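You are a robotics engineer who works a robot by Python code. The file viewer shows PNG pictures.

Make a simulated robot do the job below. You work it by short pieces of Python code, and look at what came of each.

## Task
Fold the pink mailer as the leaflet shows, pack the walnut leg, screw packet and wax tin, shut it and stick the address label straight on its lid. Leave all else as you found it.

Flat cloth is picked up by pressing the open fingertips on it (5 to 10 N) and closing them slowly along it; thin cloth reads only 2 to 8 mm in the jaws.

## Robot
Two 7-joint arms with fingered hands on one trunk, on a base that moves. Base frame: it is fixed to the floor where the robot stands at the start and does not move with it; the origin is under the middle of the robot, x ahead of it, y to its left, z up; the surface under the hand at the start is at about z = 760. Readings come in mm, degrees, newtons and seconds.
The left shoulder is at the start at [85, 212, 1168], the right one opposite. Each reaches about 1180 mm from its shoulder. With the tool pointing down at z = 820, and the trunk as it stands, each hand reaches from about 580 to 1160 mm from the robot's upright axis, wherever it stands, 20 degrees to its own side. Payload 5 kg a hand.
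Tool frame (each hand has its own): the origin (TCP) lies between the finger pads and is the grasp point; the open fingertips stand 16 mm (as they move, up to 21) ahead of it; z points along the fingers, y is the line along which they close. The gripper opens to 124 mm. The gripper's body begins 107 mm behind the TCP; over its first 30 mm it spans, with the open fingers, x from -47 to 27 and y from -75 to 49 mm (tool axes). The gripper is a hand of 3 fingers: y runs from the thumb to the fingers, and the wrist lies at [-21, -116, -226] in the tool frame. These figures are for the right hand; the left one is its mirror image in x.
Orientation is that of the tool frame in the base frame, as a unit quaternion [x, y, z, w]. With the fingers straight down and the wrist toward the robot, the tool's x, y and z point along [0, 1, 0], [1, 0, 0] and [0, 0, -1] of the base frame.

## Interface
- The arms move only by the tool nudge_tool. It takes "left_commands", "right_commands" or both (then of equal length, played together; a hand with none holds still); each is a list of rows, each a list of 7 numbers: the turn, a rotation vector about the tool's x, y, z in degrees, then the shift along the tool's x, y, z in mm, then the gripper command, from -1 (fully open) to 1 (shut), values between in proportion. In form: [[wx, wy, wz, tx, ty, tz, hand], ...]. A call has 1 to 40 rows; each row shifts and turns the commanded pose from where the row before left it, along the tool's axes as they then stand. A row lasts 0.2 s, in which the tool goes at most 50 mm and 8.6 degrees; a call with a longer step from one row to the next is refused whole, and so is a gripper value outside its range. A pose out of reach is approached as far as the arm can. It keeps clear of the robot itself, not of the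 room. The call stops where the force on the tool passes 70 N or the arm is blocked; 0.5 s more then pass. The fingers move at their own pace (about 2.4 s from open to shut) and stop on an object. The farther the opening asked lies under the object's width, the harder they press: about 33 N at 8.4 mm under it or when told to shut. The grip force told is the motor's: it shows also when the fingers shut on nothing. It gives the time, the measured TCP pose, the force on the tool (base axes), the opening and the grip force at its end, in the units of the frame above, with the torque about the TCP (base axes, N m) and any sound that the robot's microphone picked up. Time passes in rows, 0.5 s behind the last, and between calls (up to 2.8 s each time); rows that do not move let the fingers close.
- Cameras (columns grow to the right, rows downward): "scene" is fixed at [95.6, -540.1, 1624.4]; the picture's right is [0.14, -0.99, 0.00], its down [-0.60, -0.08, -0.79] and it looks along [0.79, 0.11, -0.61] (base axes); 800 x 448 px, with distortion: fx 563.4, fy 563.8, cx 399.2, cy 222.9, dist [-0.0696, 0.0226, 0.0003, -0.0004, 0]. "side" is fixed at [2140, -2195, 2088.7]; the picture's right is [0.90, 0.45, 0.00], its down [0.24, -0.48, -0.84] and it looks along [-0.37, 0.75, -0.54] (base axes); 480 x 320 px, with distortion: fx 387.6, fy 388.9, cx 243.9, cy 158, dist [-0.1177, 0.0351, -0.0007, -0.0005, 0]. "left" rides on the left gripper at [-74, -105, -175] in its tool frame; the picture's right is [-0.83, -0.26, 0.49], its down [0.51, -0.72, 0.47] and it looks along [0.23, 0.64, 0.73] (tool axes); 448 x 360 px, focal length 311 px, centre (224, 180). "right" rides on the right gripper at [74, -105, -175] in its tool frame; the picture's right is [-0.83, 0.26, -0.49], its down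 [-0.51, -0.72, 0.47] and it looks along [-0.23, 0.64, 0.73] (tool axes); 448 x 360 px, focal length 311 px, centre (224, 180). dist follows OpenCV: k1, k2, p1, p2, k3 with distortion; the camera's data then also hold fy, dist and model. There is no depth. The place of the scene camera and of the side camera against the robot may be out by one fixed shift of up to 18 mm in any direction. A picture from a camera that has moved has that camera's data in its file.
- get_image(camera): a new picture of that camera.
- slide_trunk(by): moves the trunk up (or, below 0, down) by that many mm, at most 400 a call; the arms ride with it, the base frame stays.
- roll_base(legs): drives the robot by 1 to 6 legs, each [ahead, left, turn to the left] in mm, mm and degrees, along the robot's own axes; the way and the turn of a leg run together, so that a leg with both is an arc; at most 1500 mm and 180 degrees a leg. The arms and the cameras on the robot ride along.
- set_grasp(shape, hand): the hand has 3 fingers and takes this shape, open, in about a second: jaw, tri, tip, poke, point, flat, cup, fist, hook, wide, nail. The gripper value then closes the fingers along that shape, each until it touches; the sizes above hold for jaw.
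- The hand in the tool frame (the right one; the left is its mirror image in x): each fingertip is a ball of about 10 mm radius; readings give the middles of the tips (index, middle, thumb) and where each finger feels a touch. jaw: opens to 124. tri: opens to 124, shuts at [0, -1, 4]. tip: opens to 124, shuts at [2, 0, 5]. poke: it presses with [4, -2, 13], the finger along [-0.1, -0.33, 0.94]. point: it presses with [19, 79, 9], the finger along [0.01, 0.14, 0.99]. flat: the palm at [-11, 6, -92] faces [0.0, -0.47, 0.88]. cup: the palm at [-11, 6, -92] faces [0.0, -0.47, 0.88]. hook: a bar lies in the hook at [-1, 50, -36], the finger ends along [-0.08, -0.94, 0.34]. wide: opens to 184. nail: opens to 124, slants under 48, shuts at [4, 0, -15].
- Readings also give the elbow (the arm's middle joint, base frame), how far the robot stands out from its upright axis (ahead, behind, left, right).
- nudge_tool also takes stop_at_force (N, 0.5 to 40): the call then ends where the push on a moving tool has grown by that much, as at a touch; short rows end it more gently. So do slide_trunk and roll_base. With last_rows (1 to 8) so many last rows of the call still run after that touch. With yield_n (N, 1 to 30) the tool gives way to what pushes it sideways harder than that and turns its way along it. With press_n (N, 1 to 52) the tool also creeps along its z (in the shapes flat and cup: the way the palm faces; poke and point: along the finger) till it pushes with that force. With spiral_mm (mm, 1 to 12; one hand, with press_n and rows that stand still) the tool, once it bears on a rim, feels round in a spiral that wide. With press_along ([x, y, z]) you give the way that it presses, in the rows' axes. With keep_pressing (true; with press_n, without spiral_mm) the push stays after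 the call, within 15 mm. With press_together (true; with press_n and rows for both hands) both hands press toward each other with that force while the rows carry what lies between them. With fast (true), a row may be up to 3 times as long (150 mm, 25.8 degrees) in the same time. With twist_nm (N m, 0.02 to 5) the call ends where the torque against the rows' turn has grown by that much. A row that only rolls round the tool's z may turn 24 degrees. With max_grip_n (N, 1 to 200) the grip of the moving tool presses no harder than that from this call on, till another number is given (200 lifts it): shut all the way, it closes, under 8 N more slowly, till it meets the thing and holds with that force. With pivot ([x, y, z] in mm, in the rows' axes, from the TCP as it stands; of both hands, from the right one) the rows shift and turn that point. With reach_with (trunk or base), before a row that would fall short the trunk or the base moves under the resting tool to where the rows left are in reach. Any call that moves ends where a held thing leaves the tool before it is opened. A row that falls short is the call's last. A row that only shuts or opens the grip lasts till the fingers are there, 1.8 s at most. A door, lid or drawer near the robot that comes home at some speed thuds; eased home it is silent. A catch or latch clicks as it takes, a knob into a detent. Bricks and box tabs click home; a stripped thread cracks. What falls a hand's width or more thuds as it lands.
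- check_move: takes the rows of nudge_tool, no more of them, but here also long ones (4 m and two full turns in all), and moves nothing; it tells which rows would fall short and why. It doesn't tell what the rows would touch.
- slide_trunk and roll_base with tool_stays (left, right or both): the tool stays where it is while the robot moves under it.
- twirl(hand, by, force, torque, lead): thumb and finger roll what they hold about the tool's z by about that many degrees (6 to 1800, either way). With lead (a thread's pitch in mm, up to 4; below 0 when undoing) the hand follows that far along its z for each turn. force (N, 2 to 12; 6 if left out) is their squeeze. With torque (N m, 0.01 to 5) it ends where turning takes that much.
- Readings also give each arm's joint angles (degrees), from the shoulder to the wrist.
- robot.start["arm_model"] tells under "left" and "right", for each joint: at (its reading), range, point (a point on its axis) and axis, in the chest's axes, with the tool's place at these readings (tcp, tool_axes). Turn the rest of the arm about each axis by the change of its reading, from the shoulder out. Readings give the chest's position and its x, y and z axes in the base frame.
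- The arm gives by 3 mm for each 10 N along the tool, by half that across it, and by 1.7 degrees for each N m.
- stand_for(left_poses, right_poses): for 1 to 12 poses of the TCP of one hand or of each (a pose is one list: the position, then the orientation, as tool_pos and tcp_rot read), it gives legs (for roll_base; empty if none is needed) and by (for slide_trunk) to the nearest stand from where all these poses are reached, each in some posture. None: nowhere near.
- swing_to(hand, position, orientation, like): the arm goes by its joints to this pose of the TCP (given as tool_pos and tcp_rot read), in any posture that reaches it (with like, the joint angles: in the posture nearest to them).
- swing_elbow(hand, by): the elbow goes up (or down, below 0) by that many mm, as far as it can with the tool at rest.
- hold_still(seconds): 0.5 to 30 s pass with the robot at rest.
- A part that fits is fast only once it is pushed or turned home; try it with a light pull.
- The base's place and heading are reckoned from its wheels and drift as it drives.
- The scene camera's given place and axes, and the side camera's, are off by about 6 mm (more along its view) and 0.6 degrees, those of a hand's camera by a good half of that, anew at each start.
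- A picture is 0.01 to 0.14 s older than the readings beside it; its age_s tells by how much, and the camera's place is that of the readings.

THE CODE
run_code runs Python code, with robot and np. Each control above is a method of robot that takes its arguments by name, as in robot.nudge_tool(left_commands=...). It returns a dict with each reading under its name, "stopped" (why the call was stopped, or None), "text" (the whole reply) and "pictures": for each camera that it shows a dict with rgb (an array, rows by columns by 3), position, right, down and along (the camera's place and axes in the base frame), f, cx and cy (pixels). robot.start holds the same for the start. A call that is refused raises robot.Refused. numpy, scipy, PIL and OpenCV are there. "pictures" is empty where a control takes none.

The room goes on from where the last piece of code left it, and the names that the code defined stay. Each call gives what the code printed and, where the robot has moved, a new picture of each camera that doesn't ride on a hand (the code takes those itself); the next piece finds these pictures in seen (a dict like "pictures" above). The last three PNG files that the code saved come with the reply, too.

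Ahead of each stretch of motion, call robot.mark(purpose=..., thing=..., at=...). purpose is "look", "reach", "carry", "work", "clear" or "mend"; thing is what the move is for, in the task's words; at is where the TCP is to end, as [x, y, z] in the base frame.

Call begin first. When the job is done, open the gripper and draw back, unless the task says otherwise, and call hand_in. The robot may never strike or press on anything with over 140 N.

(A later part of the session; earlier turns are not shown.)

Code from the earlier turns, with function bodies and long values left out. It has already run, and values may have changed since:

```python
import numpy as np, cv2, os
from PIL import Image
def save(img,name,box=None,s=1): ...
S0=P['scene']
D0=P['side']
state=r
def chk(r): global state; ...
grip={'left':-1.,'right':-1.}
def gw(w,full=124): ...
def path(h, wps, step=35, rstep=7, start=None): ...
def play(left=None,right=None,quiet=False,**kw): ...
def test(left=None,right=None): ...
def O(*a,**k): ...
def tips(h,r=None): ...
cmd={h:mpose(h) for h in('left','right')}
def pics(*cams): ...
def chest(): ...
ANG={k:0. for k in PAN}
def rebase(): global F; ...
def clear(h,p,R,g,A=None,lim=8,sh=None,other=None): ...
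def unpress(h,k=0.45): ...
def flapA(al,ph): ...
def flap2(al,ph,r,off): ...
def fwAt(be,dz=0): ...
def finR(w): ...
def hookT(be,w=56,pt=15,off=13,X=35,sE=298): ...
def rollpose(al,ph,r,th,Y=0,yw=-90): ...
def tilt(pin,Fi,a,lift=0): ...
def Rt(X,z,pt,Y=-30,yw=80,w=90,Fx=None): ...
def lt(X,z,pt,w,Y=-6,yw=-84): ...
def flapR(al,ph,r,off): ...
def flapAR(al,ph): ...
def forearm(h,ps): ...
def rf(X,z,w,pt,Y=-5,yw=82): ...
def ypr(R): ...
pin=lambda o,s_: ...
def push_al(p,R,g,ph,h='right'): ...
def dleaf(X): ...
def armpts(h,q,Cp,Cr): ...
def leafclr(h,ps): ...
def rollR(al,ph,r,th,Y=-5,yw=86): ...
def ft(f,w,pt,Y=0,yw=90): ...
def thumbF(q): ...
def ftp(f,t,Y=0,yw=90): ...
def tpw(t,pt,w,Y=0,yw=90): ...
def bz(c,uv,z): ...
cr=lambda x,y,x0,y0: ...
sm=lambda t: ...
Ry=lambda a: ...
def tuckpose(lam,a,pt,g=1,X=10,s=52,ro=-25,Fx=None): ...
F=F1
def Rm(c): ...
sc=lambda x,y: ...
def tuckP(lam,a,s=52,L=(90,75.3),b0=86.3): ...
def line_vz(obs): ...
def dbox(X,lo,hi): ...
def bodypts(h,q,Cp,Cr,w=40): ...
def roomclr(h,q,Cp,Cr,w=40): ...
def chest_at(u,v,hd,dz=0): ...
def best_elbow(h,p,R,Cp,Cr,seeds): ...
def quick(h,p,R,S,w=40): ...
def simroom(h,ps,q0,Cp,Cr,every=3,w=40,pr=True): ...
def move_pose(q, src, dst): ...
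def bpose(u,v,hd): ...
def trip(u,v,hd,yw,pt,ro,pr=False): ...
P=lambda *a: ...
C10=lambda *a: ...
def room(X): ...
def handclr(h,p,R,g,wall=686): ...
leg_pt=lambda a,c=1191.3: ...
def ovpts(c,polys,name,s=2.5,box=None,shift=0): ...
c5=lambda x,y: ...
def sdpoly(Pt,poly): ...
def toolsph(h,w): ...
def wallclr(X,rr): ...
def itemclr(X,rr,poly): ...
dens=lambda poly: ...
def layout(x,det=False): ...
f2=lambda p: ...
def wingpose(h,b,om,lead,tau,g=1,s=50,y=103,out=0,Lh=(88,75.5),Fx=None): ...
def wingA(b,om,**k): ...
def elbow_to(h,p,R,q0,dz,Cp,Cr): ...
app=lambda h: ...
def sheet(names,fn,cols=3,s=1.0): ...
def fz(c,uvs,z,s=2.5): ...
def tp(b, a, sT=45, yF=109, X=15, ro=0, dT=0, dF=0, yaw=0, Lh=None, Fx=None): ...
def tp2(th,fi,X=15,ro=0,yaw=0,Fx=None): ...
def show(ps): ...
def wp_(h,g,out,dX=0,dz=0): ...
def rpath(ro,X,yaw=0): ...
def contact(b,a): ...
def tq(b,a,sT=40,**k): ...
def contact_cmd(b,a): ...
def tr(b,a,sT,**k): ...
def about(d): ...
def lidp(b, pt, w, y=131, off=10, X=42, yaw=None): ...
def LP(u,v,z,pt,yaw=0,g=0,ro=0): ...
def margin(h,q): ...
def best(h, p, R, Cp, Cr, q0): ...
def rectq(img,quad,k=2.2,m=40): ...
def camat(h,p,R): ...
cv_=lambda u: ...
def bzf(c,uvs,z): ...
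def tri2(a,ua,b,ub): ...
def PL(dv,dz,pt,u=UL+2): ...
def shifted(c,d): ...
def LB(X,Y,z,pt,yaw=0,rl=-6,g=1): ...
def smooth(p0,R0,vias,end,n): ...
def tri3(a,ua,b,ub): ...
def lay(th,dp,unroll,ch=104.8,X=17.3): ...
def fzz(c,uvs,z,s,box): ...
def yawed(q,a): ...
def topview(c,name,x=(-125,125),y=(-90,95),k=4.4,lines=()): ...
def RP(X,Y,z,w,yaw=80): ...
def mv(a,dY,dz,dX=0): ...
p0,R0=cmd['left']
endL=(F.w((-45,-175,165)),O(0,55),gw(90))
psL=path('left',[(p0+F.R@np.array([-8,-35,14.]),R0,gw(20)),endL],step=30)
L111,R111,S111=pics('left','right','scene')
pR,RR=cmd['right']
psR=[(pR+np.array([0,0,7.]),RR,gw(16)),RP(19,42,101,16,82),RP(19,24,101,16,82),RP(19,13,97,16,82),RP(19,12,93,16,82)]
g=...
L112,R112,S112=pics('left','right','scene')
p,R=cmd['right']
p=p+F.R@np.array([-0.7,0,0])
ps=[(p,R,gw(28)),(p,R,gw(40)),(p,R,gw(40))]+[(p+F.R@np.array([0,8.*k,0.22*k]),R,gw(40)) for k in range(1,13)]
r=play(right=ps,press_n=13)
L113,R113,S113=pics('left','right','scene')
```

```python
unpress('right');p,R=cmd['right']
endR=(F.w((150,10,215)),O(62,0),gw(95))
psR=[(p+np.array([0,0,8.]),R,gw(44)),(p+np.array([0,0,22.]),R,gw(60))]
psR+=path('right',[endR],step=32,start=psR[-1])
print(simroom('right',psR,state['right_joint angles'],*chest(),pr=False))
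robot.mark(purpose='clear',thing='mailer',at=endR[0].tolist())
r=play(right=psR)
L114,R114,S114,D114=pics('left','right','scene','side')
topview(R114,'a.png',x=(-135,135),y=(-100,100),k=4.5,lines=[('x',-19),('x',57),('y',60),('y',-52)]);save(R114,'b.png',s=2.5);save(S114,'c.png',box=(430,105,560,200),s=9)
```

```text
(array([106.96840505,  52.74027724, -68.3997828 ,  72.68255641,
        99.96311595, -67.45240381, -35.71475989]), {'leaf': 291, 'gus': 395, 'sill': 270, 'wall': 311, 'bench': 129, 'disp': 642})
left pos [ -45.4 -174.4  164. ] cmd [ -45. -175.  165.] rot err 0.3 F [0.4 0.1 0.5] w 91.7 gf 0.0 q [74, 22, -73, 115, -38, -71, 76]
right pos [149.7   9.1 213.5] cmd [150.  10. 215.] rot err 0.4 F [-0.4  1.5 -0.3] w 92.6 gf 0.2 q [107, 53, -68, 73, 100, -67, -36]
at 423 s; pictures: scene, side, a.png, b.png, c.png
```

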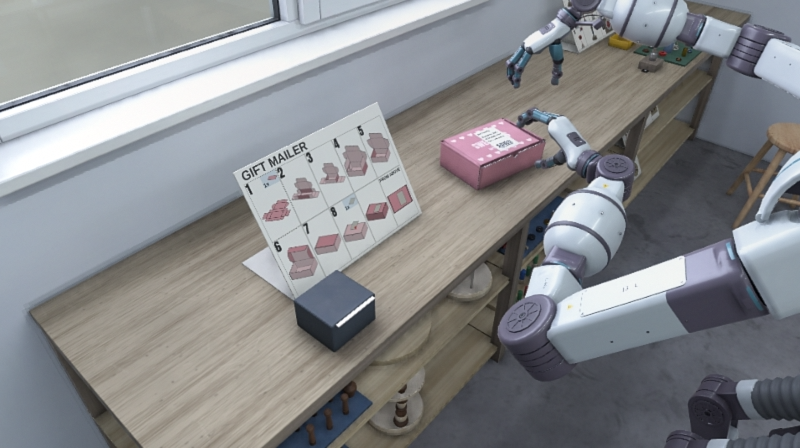

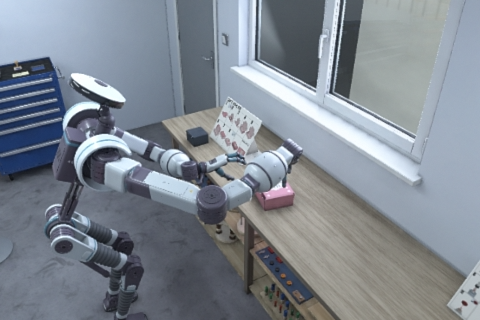

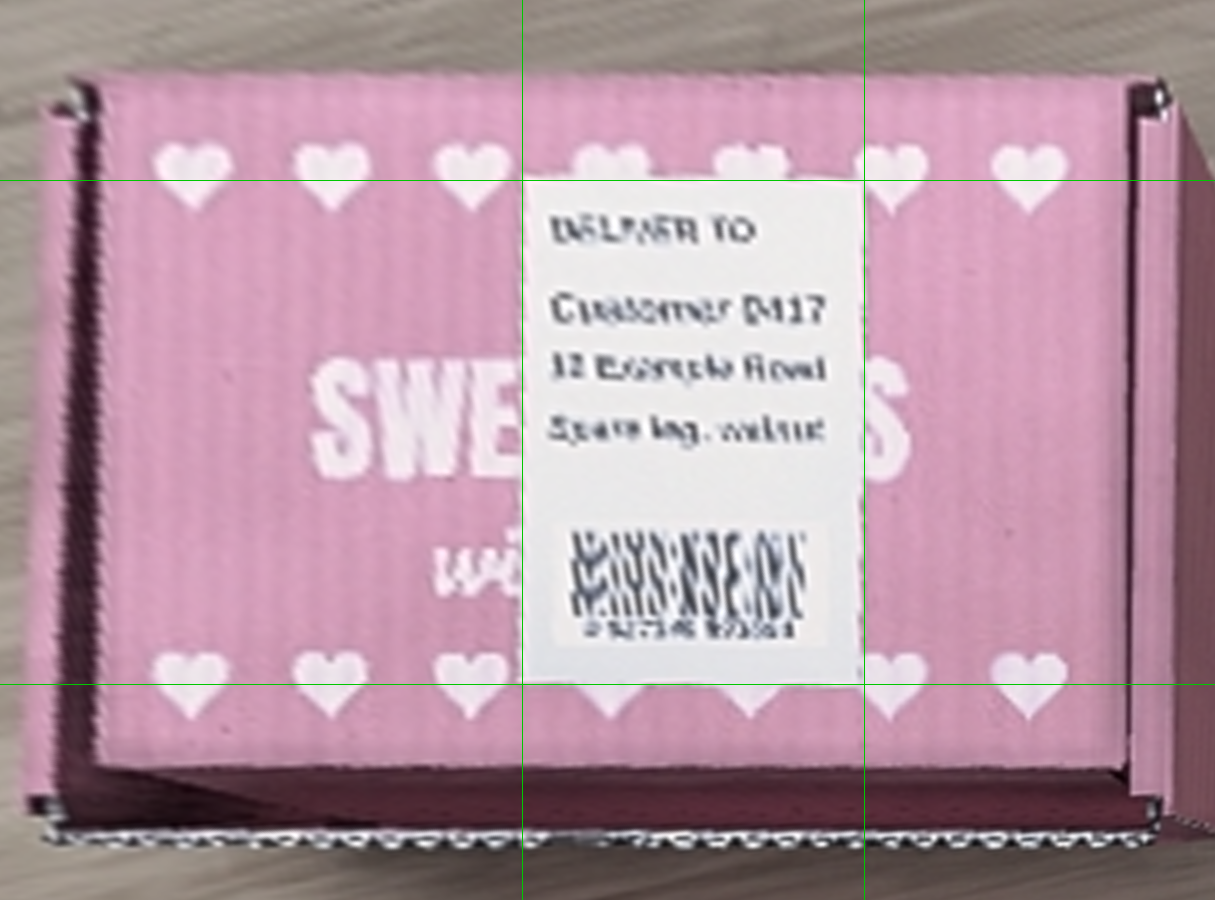

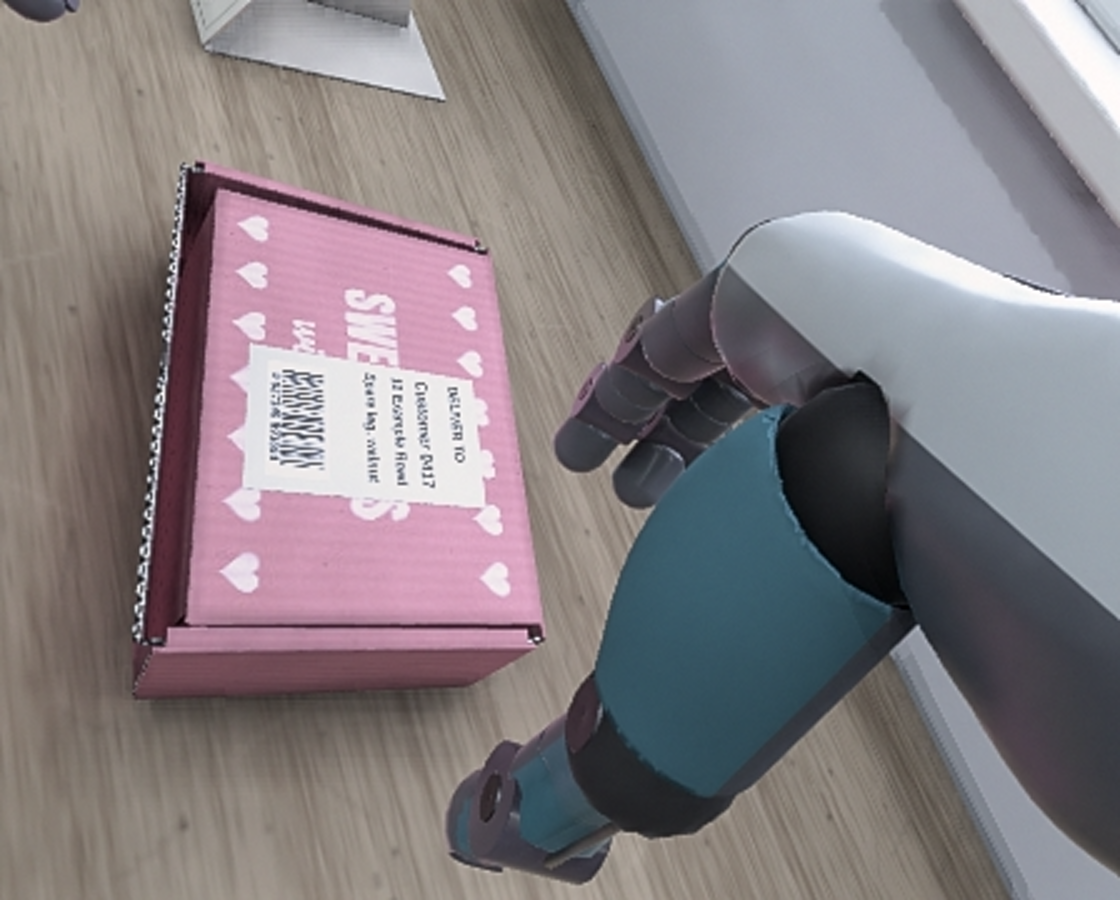

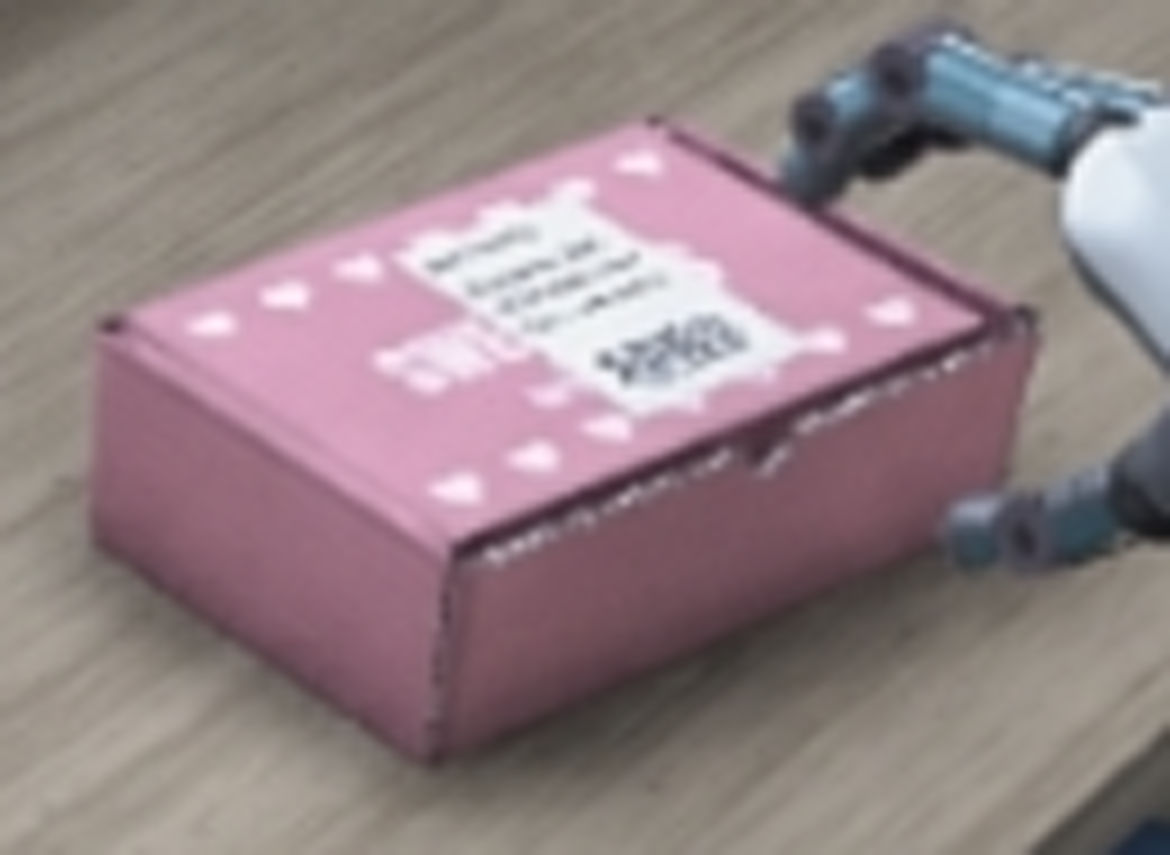

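```python
ANG.update(x=0.5,y=-1.0,yaw=0);rebase();ANG['bw']=86.0;ANG['fw']=85.0;ANG['lid']=180-ANG['bw']+1.9;ANG['tuck']=81
brace=(F.w((38,105.5,66)),O(72,0),gw(8))
psR=path('right',[(F.w((62,104,128)),O(70,0),gw(8)),(F.w((38,113,84)),O(72,0),gw(8)),(F.w((38,110,68)),O(72,0),gw(8)),brace],step=24)
push=(F.w((40,-113,55)),O(0,46),gw(4))
psL=path('left',[(F.w((20,-140,85)),O(0,48),gw(4)),push],step=16)
n=max(len(psL),len(psR));print(len(psL),len(psR))
for h,ps in(('left',psL),('right',psR)):
    print(h,[clear(h,p,R,g,ANG,8) for p,R,g in ps[-4:]]);print(simroom(h,ps,state[h+'_joint angles'],*chest(),pr=False))
pl_=psL+[psL[-1]]*(n-len(psL));pr_=psR+[psR[-1]]*(n-len(psR))
print([clear('left',*a,ANG,30,other=('right',*b)).get('index/hand') for a,b in zip(pl_,pr_)])
test(left=psL,right=psR)
```

```text
10 12
left [{}, {}, {}, {'index/fw': 6, 'middle/fw': 6}]
(array([ 73.13044486,   9.24879726, -75.19276183,  95.19459619,
       -34.87403277, -66.62877558,  78.94115241]), {'leaf': 325, 'gus': 443, 'sill': 496, 'wall': 519, 'bench': 56, 'disp': 218})
right [{}, {}, {}, {'index/bw': 5, 'thumb/bw': 5, 'index/lid': 5, 'thumb/lid': 5}]
(array([104.12802285,  26.51894497, -67.95727387,  33.74584879,
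       102.59166208, -66.96509786, -63.40306443]), {'leaf': 330, 'gus': 425, 'sill': 229, 'wall': 264, 'bench': 103, 'disp': 686})
[None, None, None, None, None, None, None, None, None, None, None, None]
check(12 rows): every row is in reach
left fingertips at the last pose, as now bent (base frame): [[1503.0, -720.0, 854.0], [1485.0, -703.0, 853.0], [1441.0, -769.0, 775.0]]
right fingertips at the last pose, as now bent (base frame): [[1592.0, -543.0, 821.0], [1613.0, -532.0, 823.0], [1650.0, -643.0, 824.0]]
at 423 s; pictures: scene, side
```

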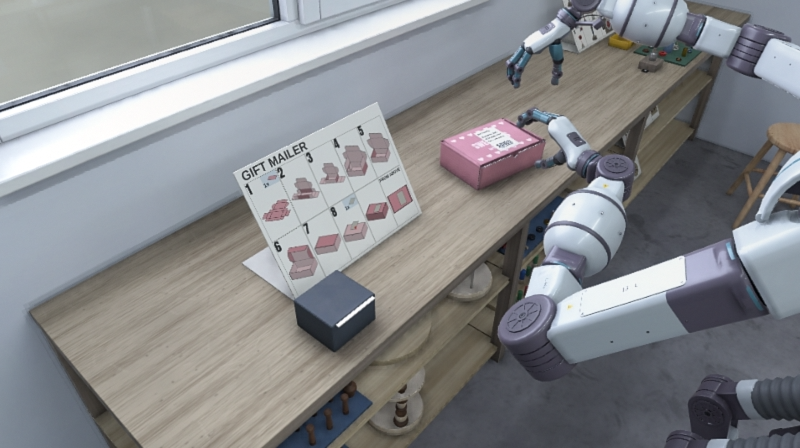

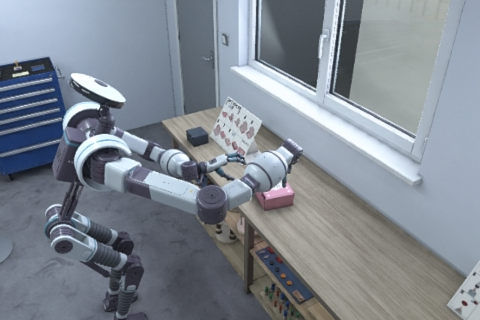

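```python
robot.mark(purpose='reach',thing='mailer front and back walls',at=push[0].tolist())
r=play(left=psL,right=psR,max_grip_n=12)
if not r.get('stopped'):
    pl,Rl=cmd['left'];pr,Rr_=cmd['right']
    a=[(pl+F.R@np.array([0,19*k/8,0]),Rl,grip['left']) for k in range(1,9)]
    b=[(pr+F.R@np.array([0,-14*k/8,0]),Rr_,grip['right']) for k in range(1,9)]
    robot.mark(purpose='work',thing='mailer front and back walls',at=a[-1][0].tolist())
    r=play(left=a,right=b,stop_at_force=14)
print(tips('left').round(1),tips('right').round(1))
L115,R115,S115=pics('left','right','scene')
topview(R115,'a.png',x=(-135,135),y=(-100,100),k=4.5,lines=[('y',84),('y',-70),('y',-85)]);save(L115,'b.png',s=2.5);save(S115,'c.png',box=(430,105,560,200),s=9)
```

```text
>> right_touch: [-, -, [9.9, -23.6, -10.2]]
left pos [  39.5 -114.4   55.4] cmd [  40. -113.   55.] rot err 0.4 F [ 0.6  1.6 -0.2] w 4.8 gf 0.1 q [73, 9, -75, 95, -35, -67, 79]
right pos [ 40.2 107.1  63.6] cmd [ 38.  105.5  66. ] rot err 0.3 F [ 0.4  1.7 -0.3] w 6.7 gf 0.0 q [103, 27, -66, 35, 101, -67, -63]
>> left_touch: [[-8.3, 17.1, 10.6], [17.0, 26.9, 3.7], -]
>> right_touch: [[16.1, 11.8, 3.6], -, [5.0, -24.2, -8.2]]
left pos [ 41.4 -97.9  58.3] cmd [ 40. -94.  55.] rot err 0.7 F [ -3.5 -12.4   3.9] w 5.3 gf 0.0 q [74, 8, -75, 93, -35, -66, 80]
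right pos [40.3 93.4 66.5] cmd [38.  91.5 66. ] rot err 0.5 F [ 2.7 12.1  0.2] w 6.2 gf 0.1 q [103, 30, -69, 41, 102, -65, -60]
[[  50.4  -88.1   63.3]
 [  26.   -90.7   62.2]
 [  41.6 -104.3   47.3]] [[ 24.7  90.2  61.5]
 [ 31.5 113.4  61.5]
 [ 54.4  92.5  62. ]]
at 429 s; pictures: scene, side, a.png, b.png, c.png
```

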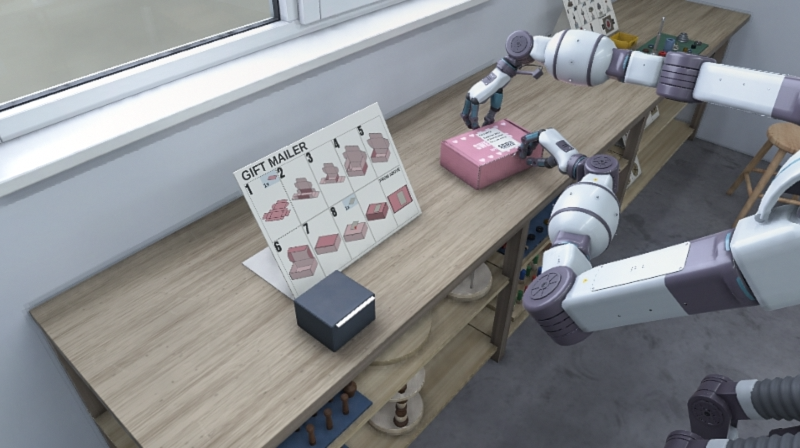

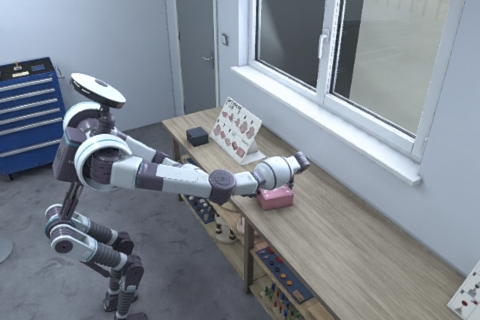

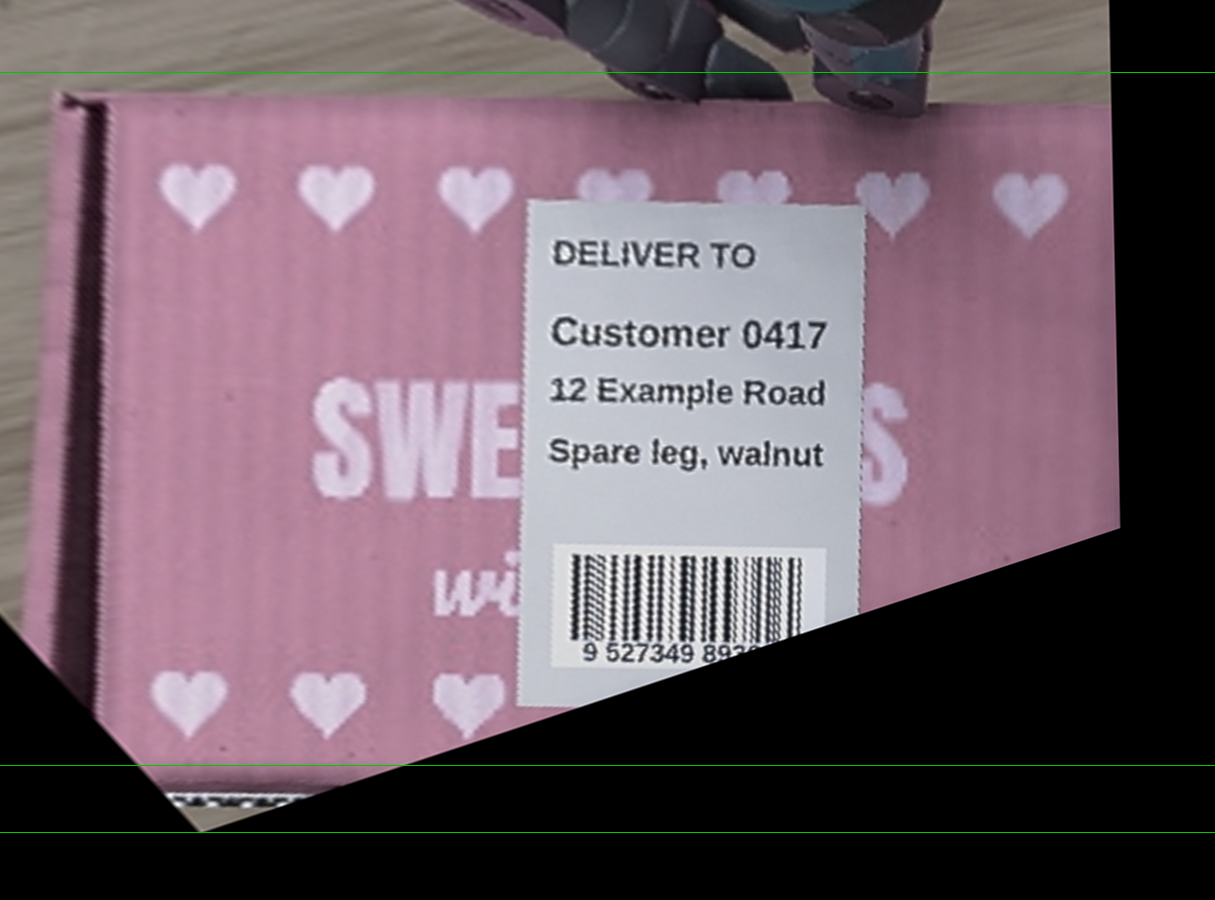

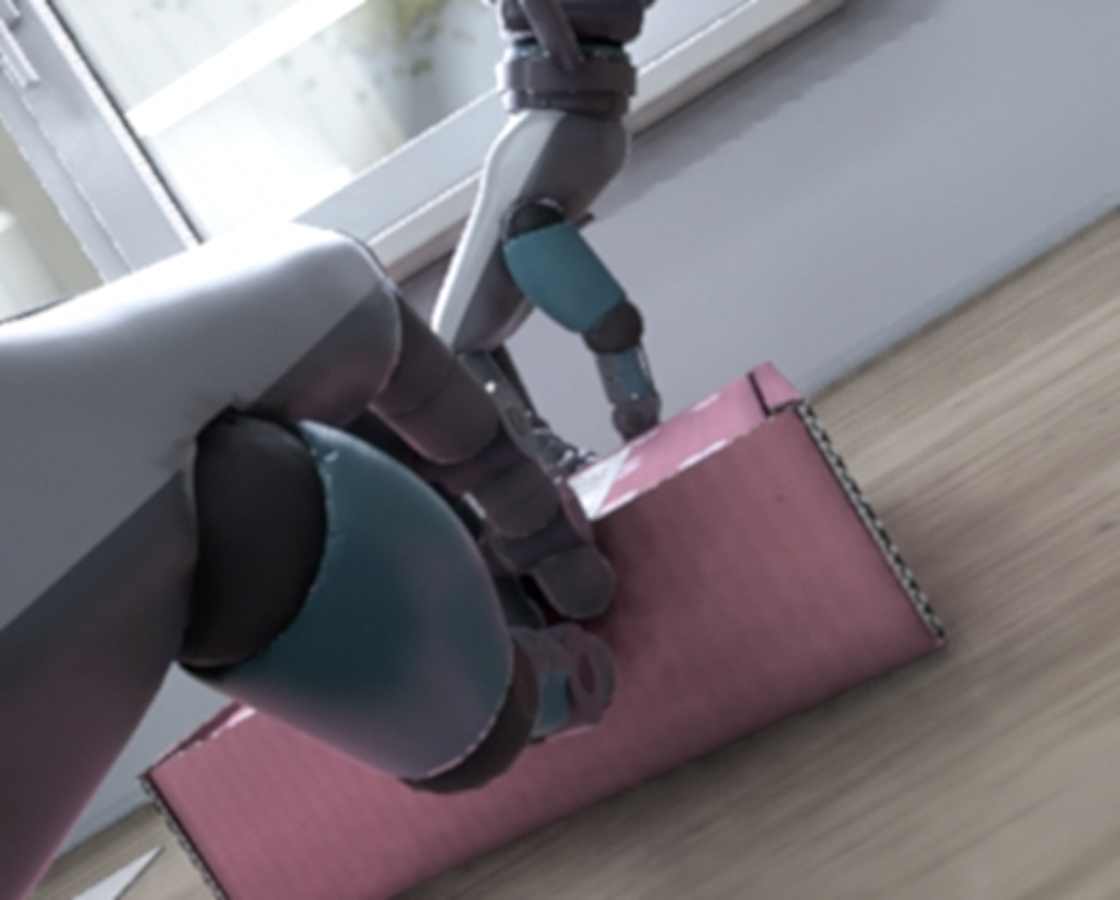

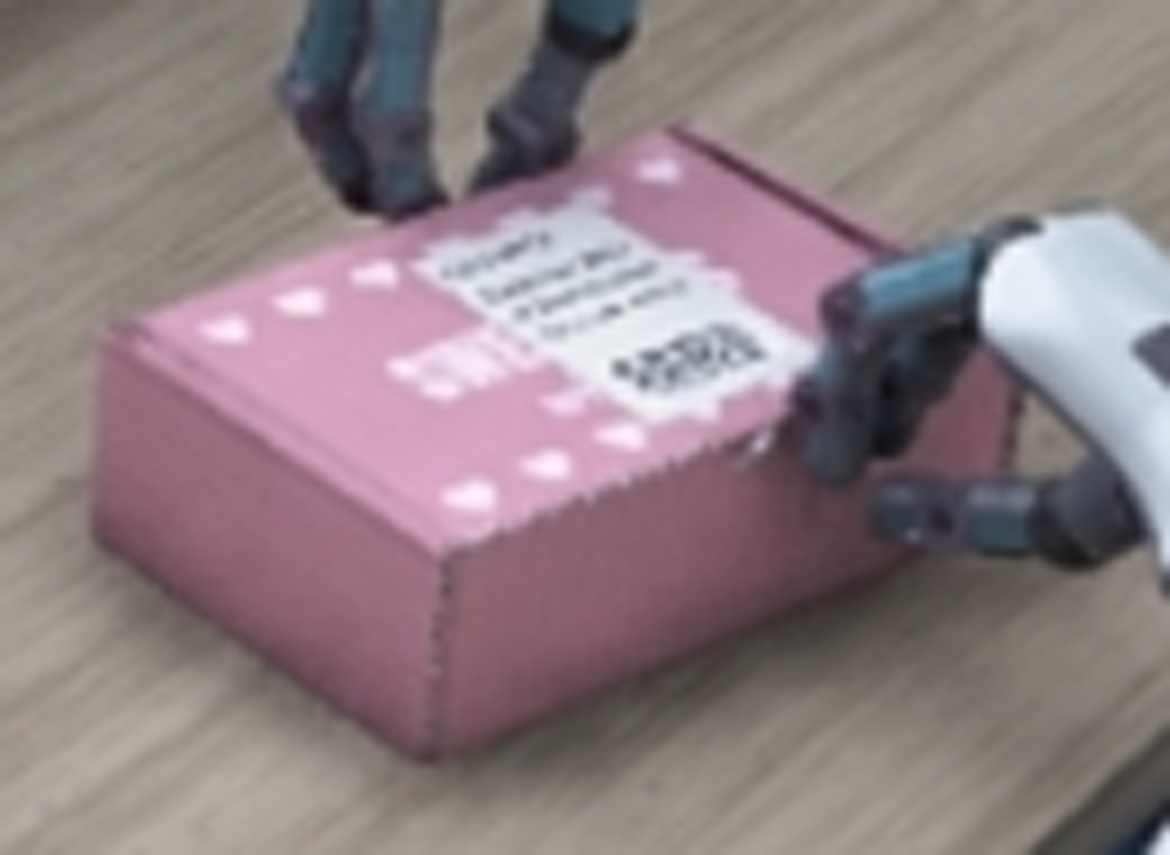

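```python
pl,Rl=cmd['left'];pr,Rr_=cmd['right']
a=[(pl+F.R@np.array([0,-d,0]),Rl,grip['left']) for d in(5,12,22)]
b=[(pr+F.R@np.array([0,d,0]),Rr_,grip['right']) for d in(5,12,20)]
endL=(F.w((-40,-235,175)),O(0,52),gw(110));endR=(F.w((170,10,235)),O(62,0),gw(110))
a+=path('left',[(F.w((28,-150,85)),O(0,47),gw(20)),endL],step=24,start=a[-1])
b+=path('right',[(F.w((48,112,125)),O(71,0),gw(12)),endR],step=26,start=b[-1])
for h,ps in(('left',a),('right',b)):
    print(h,len(ps),[c for c in (clear(h,p,R,g,ANG,8) for p,R,g in ps[3:]) if c],simroom(h,ps,state[h+'_joint angles'],*chest(),pr=False))
robot.mark(purpose='clear',thing='mailer',at=endR[0].tolist())
r=play(left=a,right=b)
L116,R116,S116,D116=pics('left','right','scene','side')
topview(R116,'a.png',x=(-135,135),y=(-100,100),k=4.5,lines=[('y',84),('y',-70),('y',-85)]);save(R116,'b.png',s=2.5);save(S116,'c.png',box=(430,105,560,200),s=9)
```

```text
left 11 [] (array([ 71.62912045,  22.09709417, -73.79885885, 124.08975165,
       -35.71426277, -78.11039403,  70.80274216]), {'leaf': 316, 'gus': 473, 'sill': 483, 'wall': 506, 'bench': 53, 'disp': 225})
right 14 [] (array([108.30228762,  54.14707315, -67.72908897,  72.60088818,
       100.88859451, -69.56086202, -36.50731283]), {'leaf': 327, 'gus': 424, 'sill': 224, 'wall': 265, 'bench': 102, 'disp': 682})
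left pos [ -39.1 -237.2  176.6] cmd [ -40. -235.  175.] rot err 0.4 F [0.6 0.4 0.2] w 108.7 gf 0.0 q [72, 22, -74, 124, -36, -78, 71]
right pos [171.5  10.1 234.1] cmd [170.  10. 235.] rot err 0.3 F [ 0.9 -0.3  0.8] w 109.8 gf 0.0 q [108, 54, -68, 73, 101, -69, -37]
at 432 s; pictures: scene, side, a.png, b.png, c.png
```

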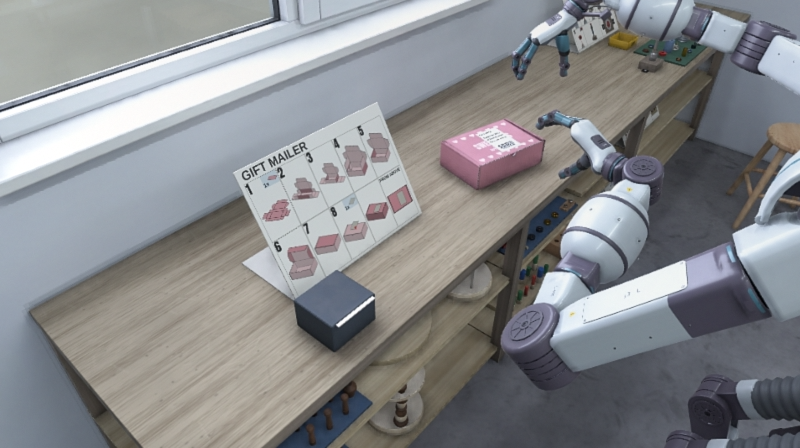

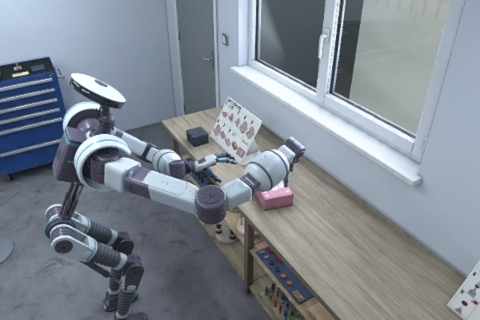

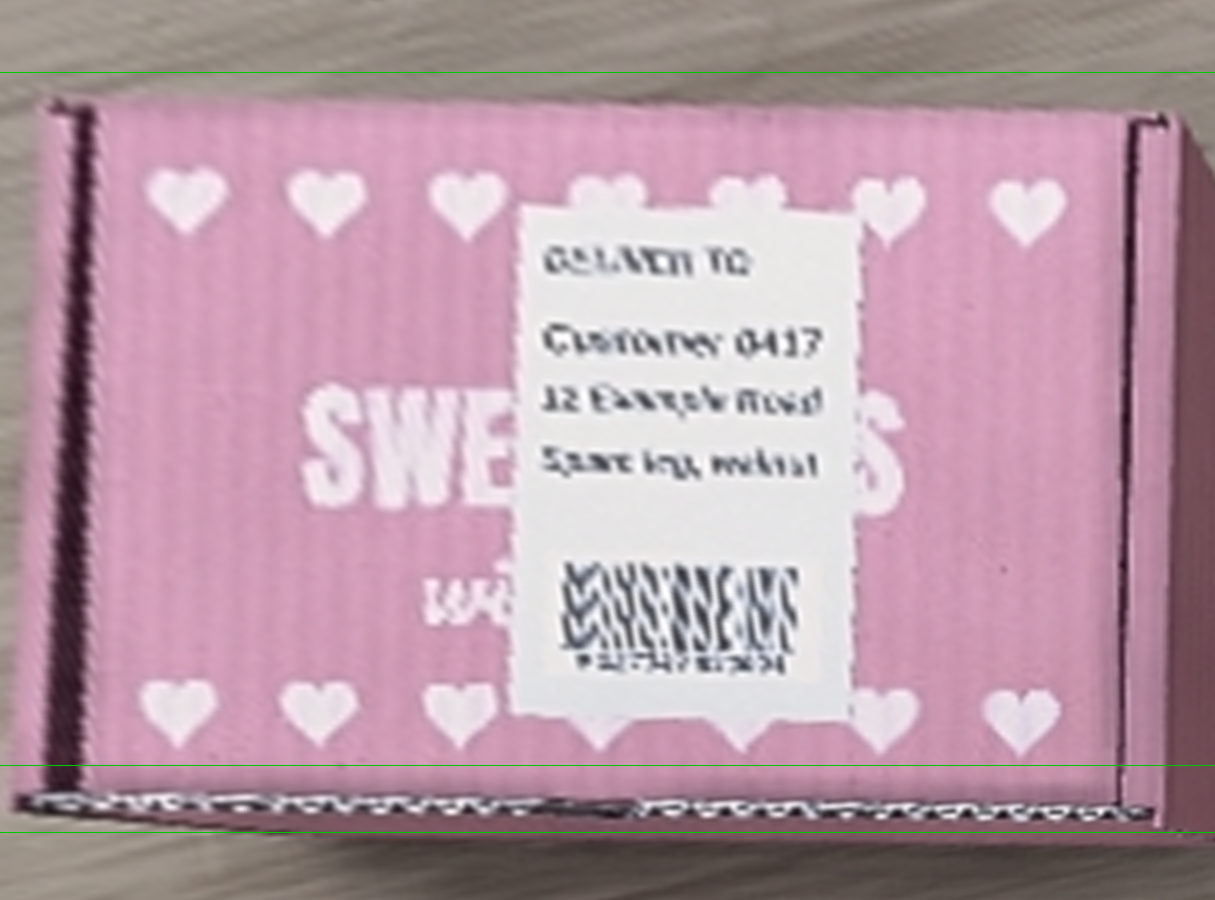

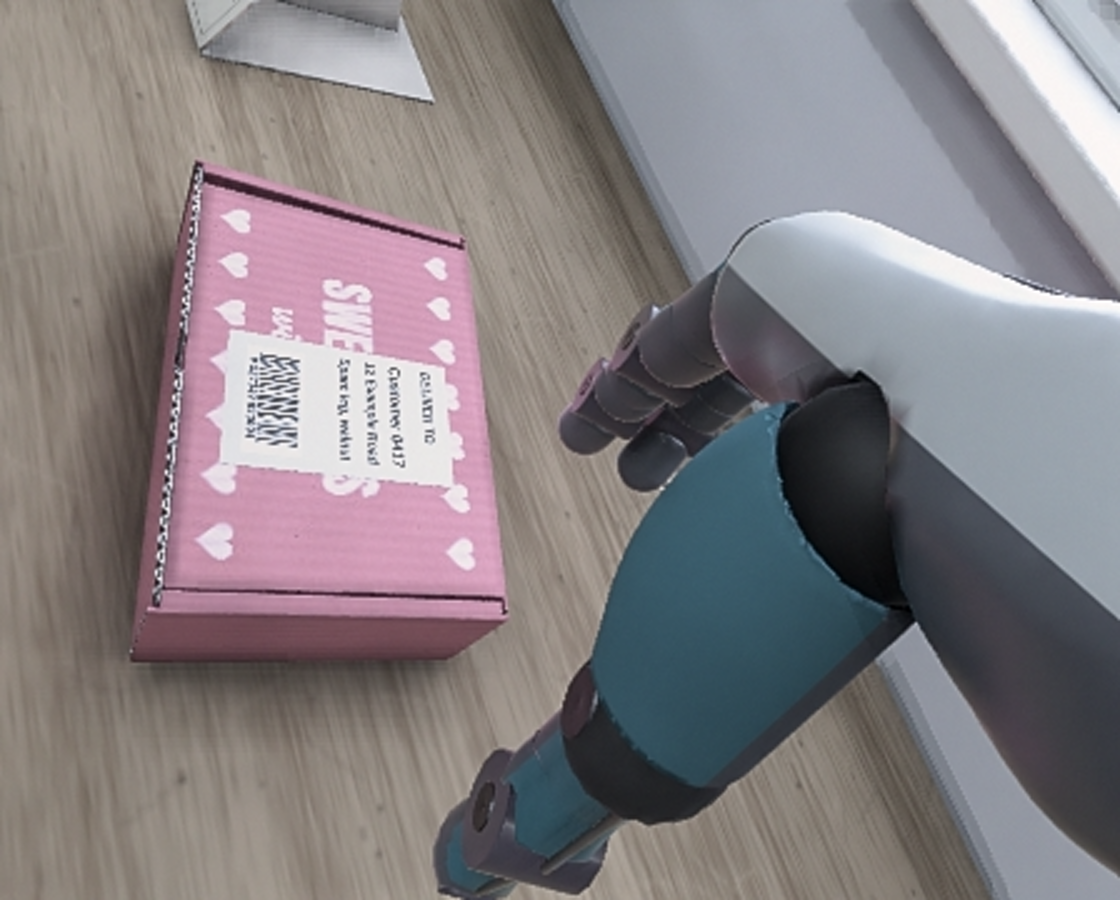

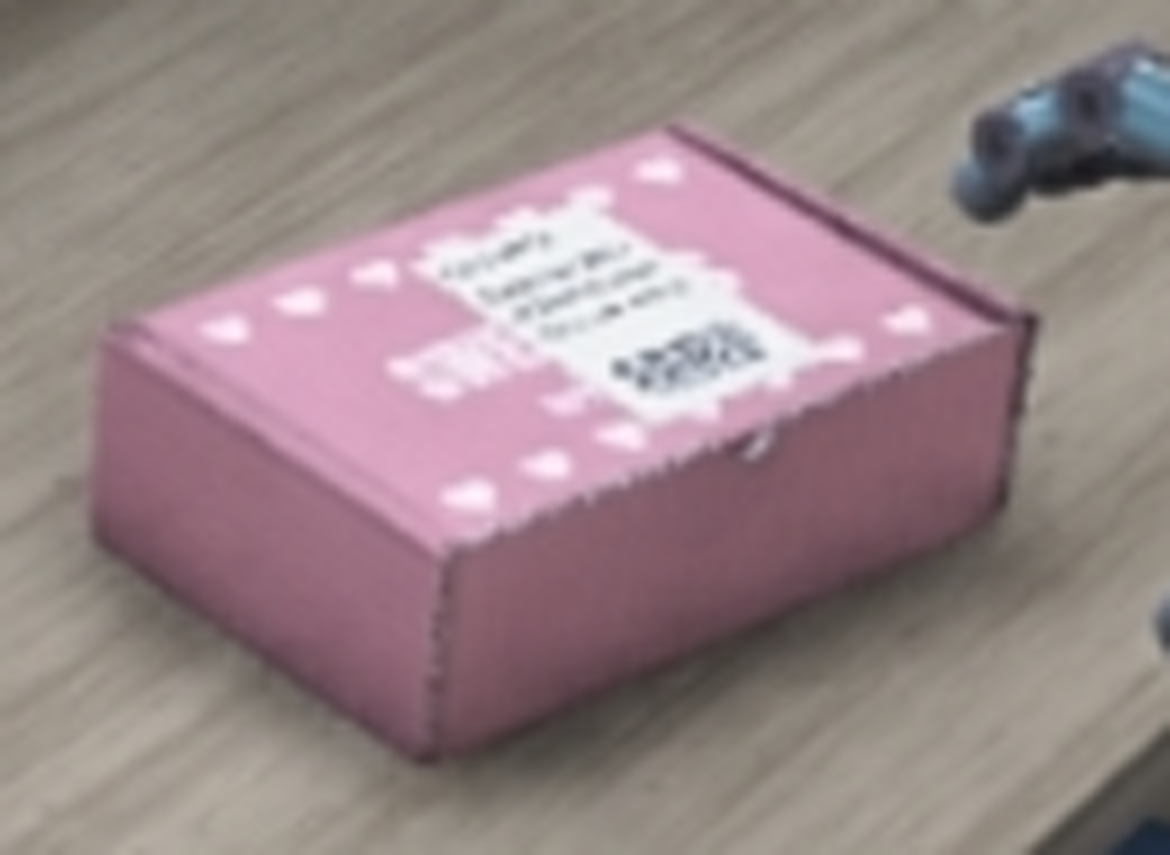

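```python
r=chk(robot.hold_still(seconds=4))
L117,R117,S117,D117=pics('left','right','scene','side')
print('change in right view',np.abs(cv2.GaussianBlur(R117['rgb'],(5,5),0).astype(float)-cv2.GaussianBlur(R116['rgb'],(5,5),0))[60:270,50:205].mean().round(2))
Image.fromarray(np.vstack([S0['rgb'],S117['rgb']])).resize((1200,1344)).save('a.png')
Image.fromarray(np.hstack([D0['rgb'],D117['rgb']])).resize((1680,560)).save('b.png')
save(R117,'c.png',box=(40,50,220,280),s=4.5)
print(r['text'])
```

```text
change in right view 2.87
time: 436.0
left_tool_pos: [1323.3, -772.0, 938.4]
left_tcp_rot: [0.35, 0.828, 0.402, 0.174]
left_ft_force: [0.4, 0.0, -0.5]
left_mean force: [-0.04, -0.09, 0.05]
left_ft_torque: [-0.03, 0.04, -0.02]
left_gripper_width: 108.7
left_grip_force: 0.0
left_shape: jaw
left_fingertips: [[-9.4, 65.2, 4.9], [15.7, 63.9, 4.9], [-0.3, -65.8, 2.5]]
left_joint angles: [71.7, 22.2, -73.9, 124.1, -35.5, -78.2, 71.3]
left_elbow: [757.4, -716.2, 867.9]
right_tool_pos: [1647.4, -751.0, 995.8]
right_tcp_rot: [-0.141, 0.99, 0.0, 0.001]
right_ft_force: [0.4, 0.2, 0.1]
right_mean force: [0.14, 0.03, -0.07]
right_ft_torque: [-0.01, 0.01, -0.02]
right_gripper_width: 109.8
right_grip_force: 0.1
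right_shape: jaw
right_fingertips: [[8.8, 65.0, 5.1], [-16.1, 64.3, 5.2], [0.9, -65.9, 2.7]]
right_joint angles: [108.0, 54.3, -67.6, 72.6, 100.9, -69.4, -36.9]
right_elbow: [1528.8, -1261.3, 1149.8]
trunk travel left (down, up): [-397.0, 167.0]
robot x, y, heading: [831.0, -1246.2, 55.3]
stands out: [948.0, 272.0, 439.0, 667.0]
chest position: [868.6, -1193.4, 1210.6]
chest axes: [[0.4915, 0.7137, -0.499], [-0.8236, 0.5672, 0.0], [0.283, 0.4109, 0.8666]]
stops so far: 1
at 436 s; pictures: scene, side, a.png, b.png, c.png
```

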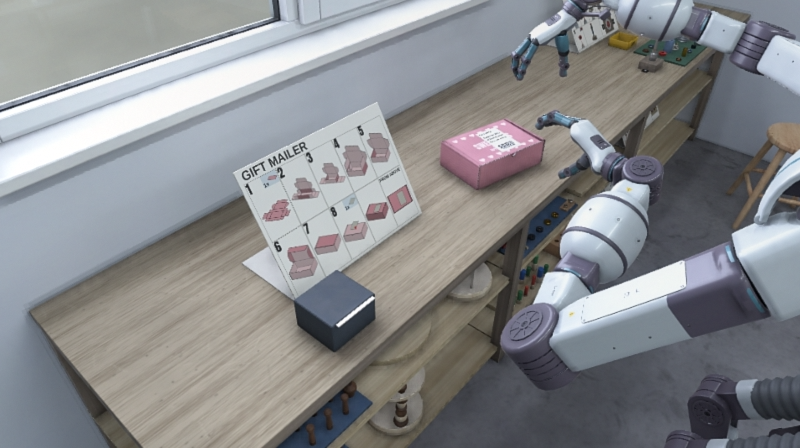

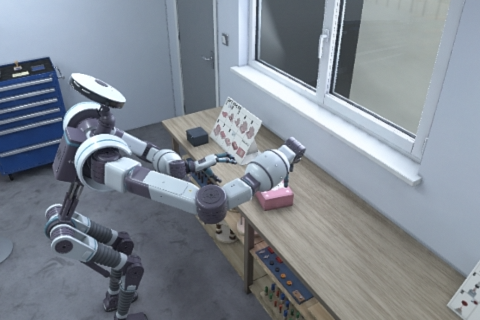

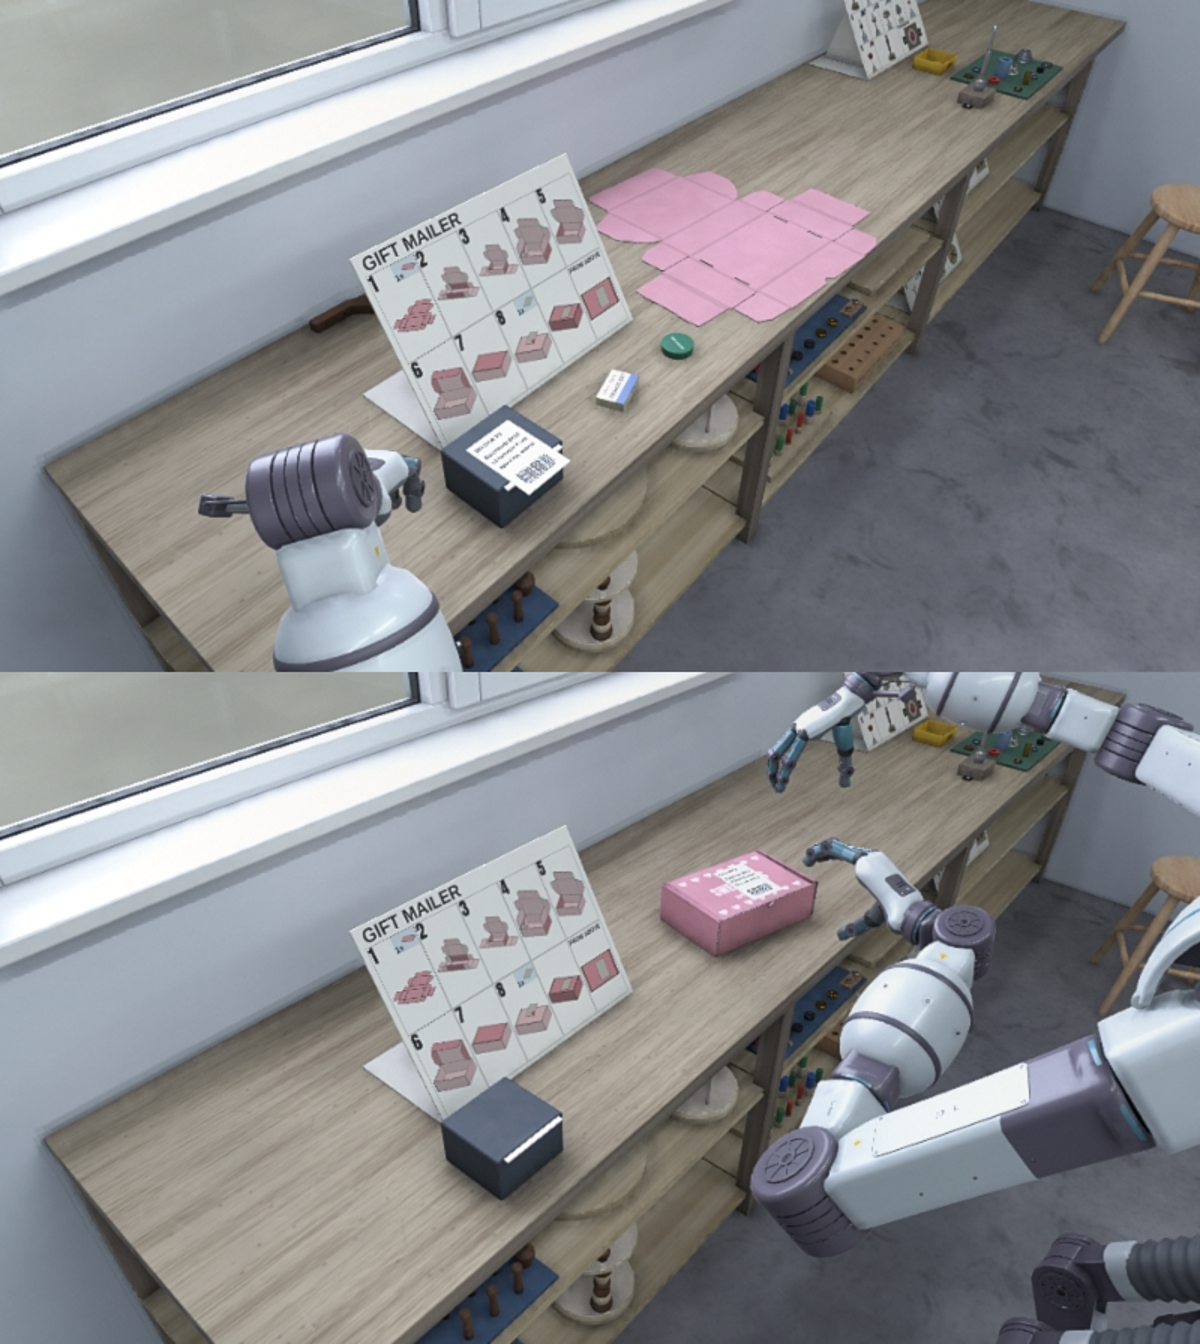

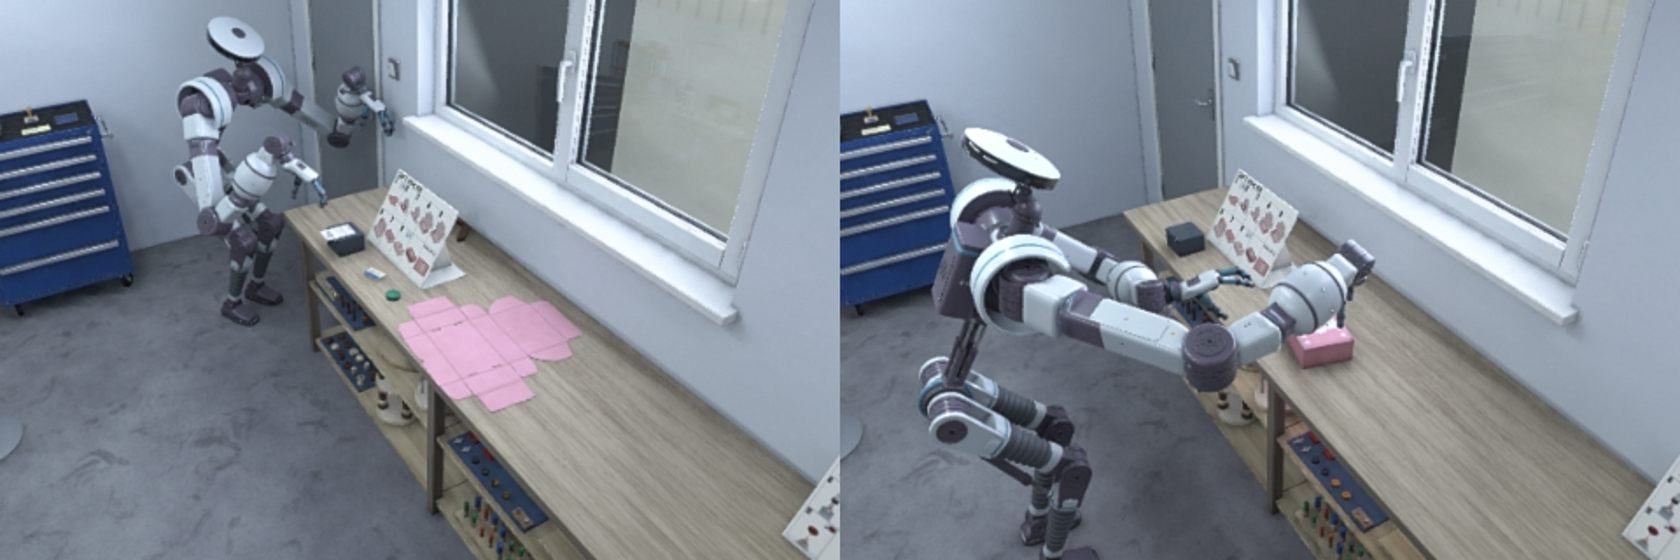

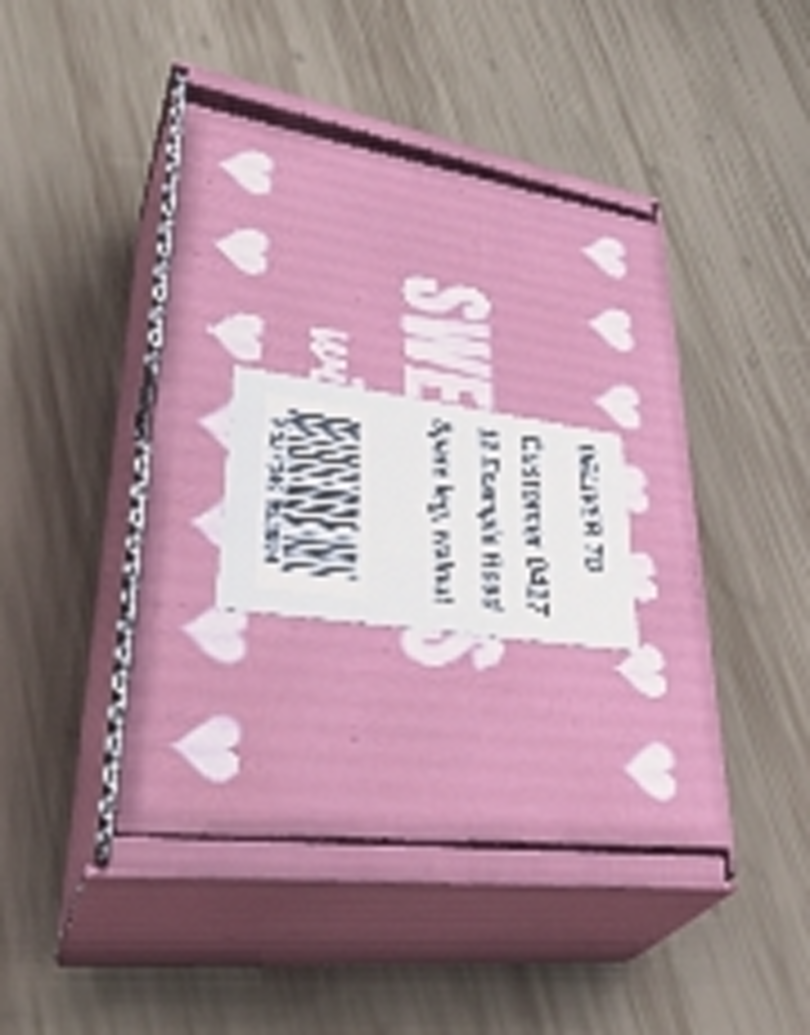

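Request:
hand_in()

```text
Handed in.
```

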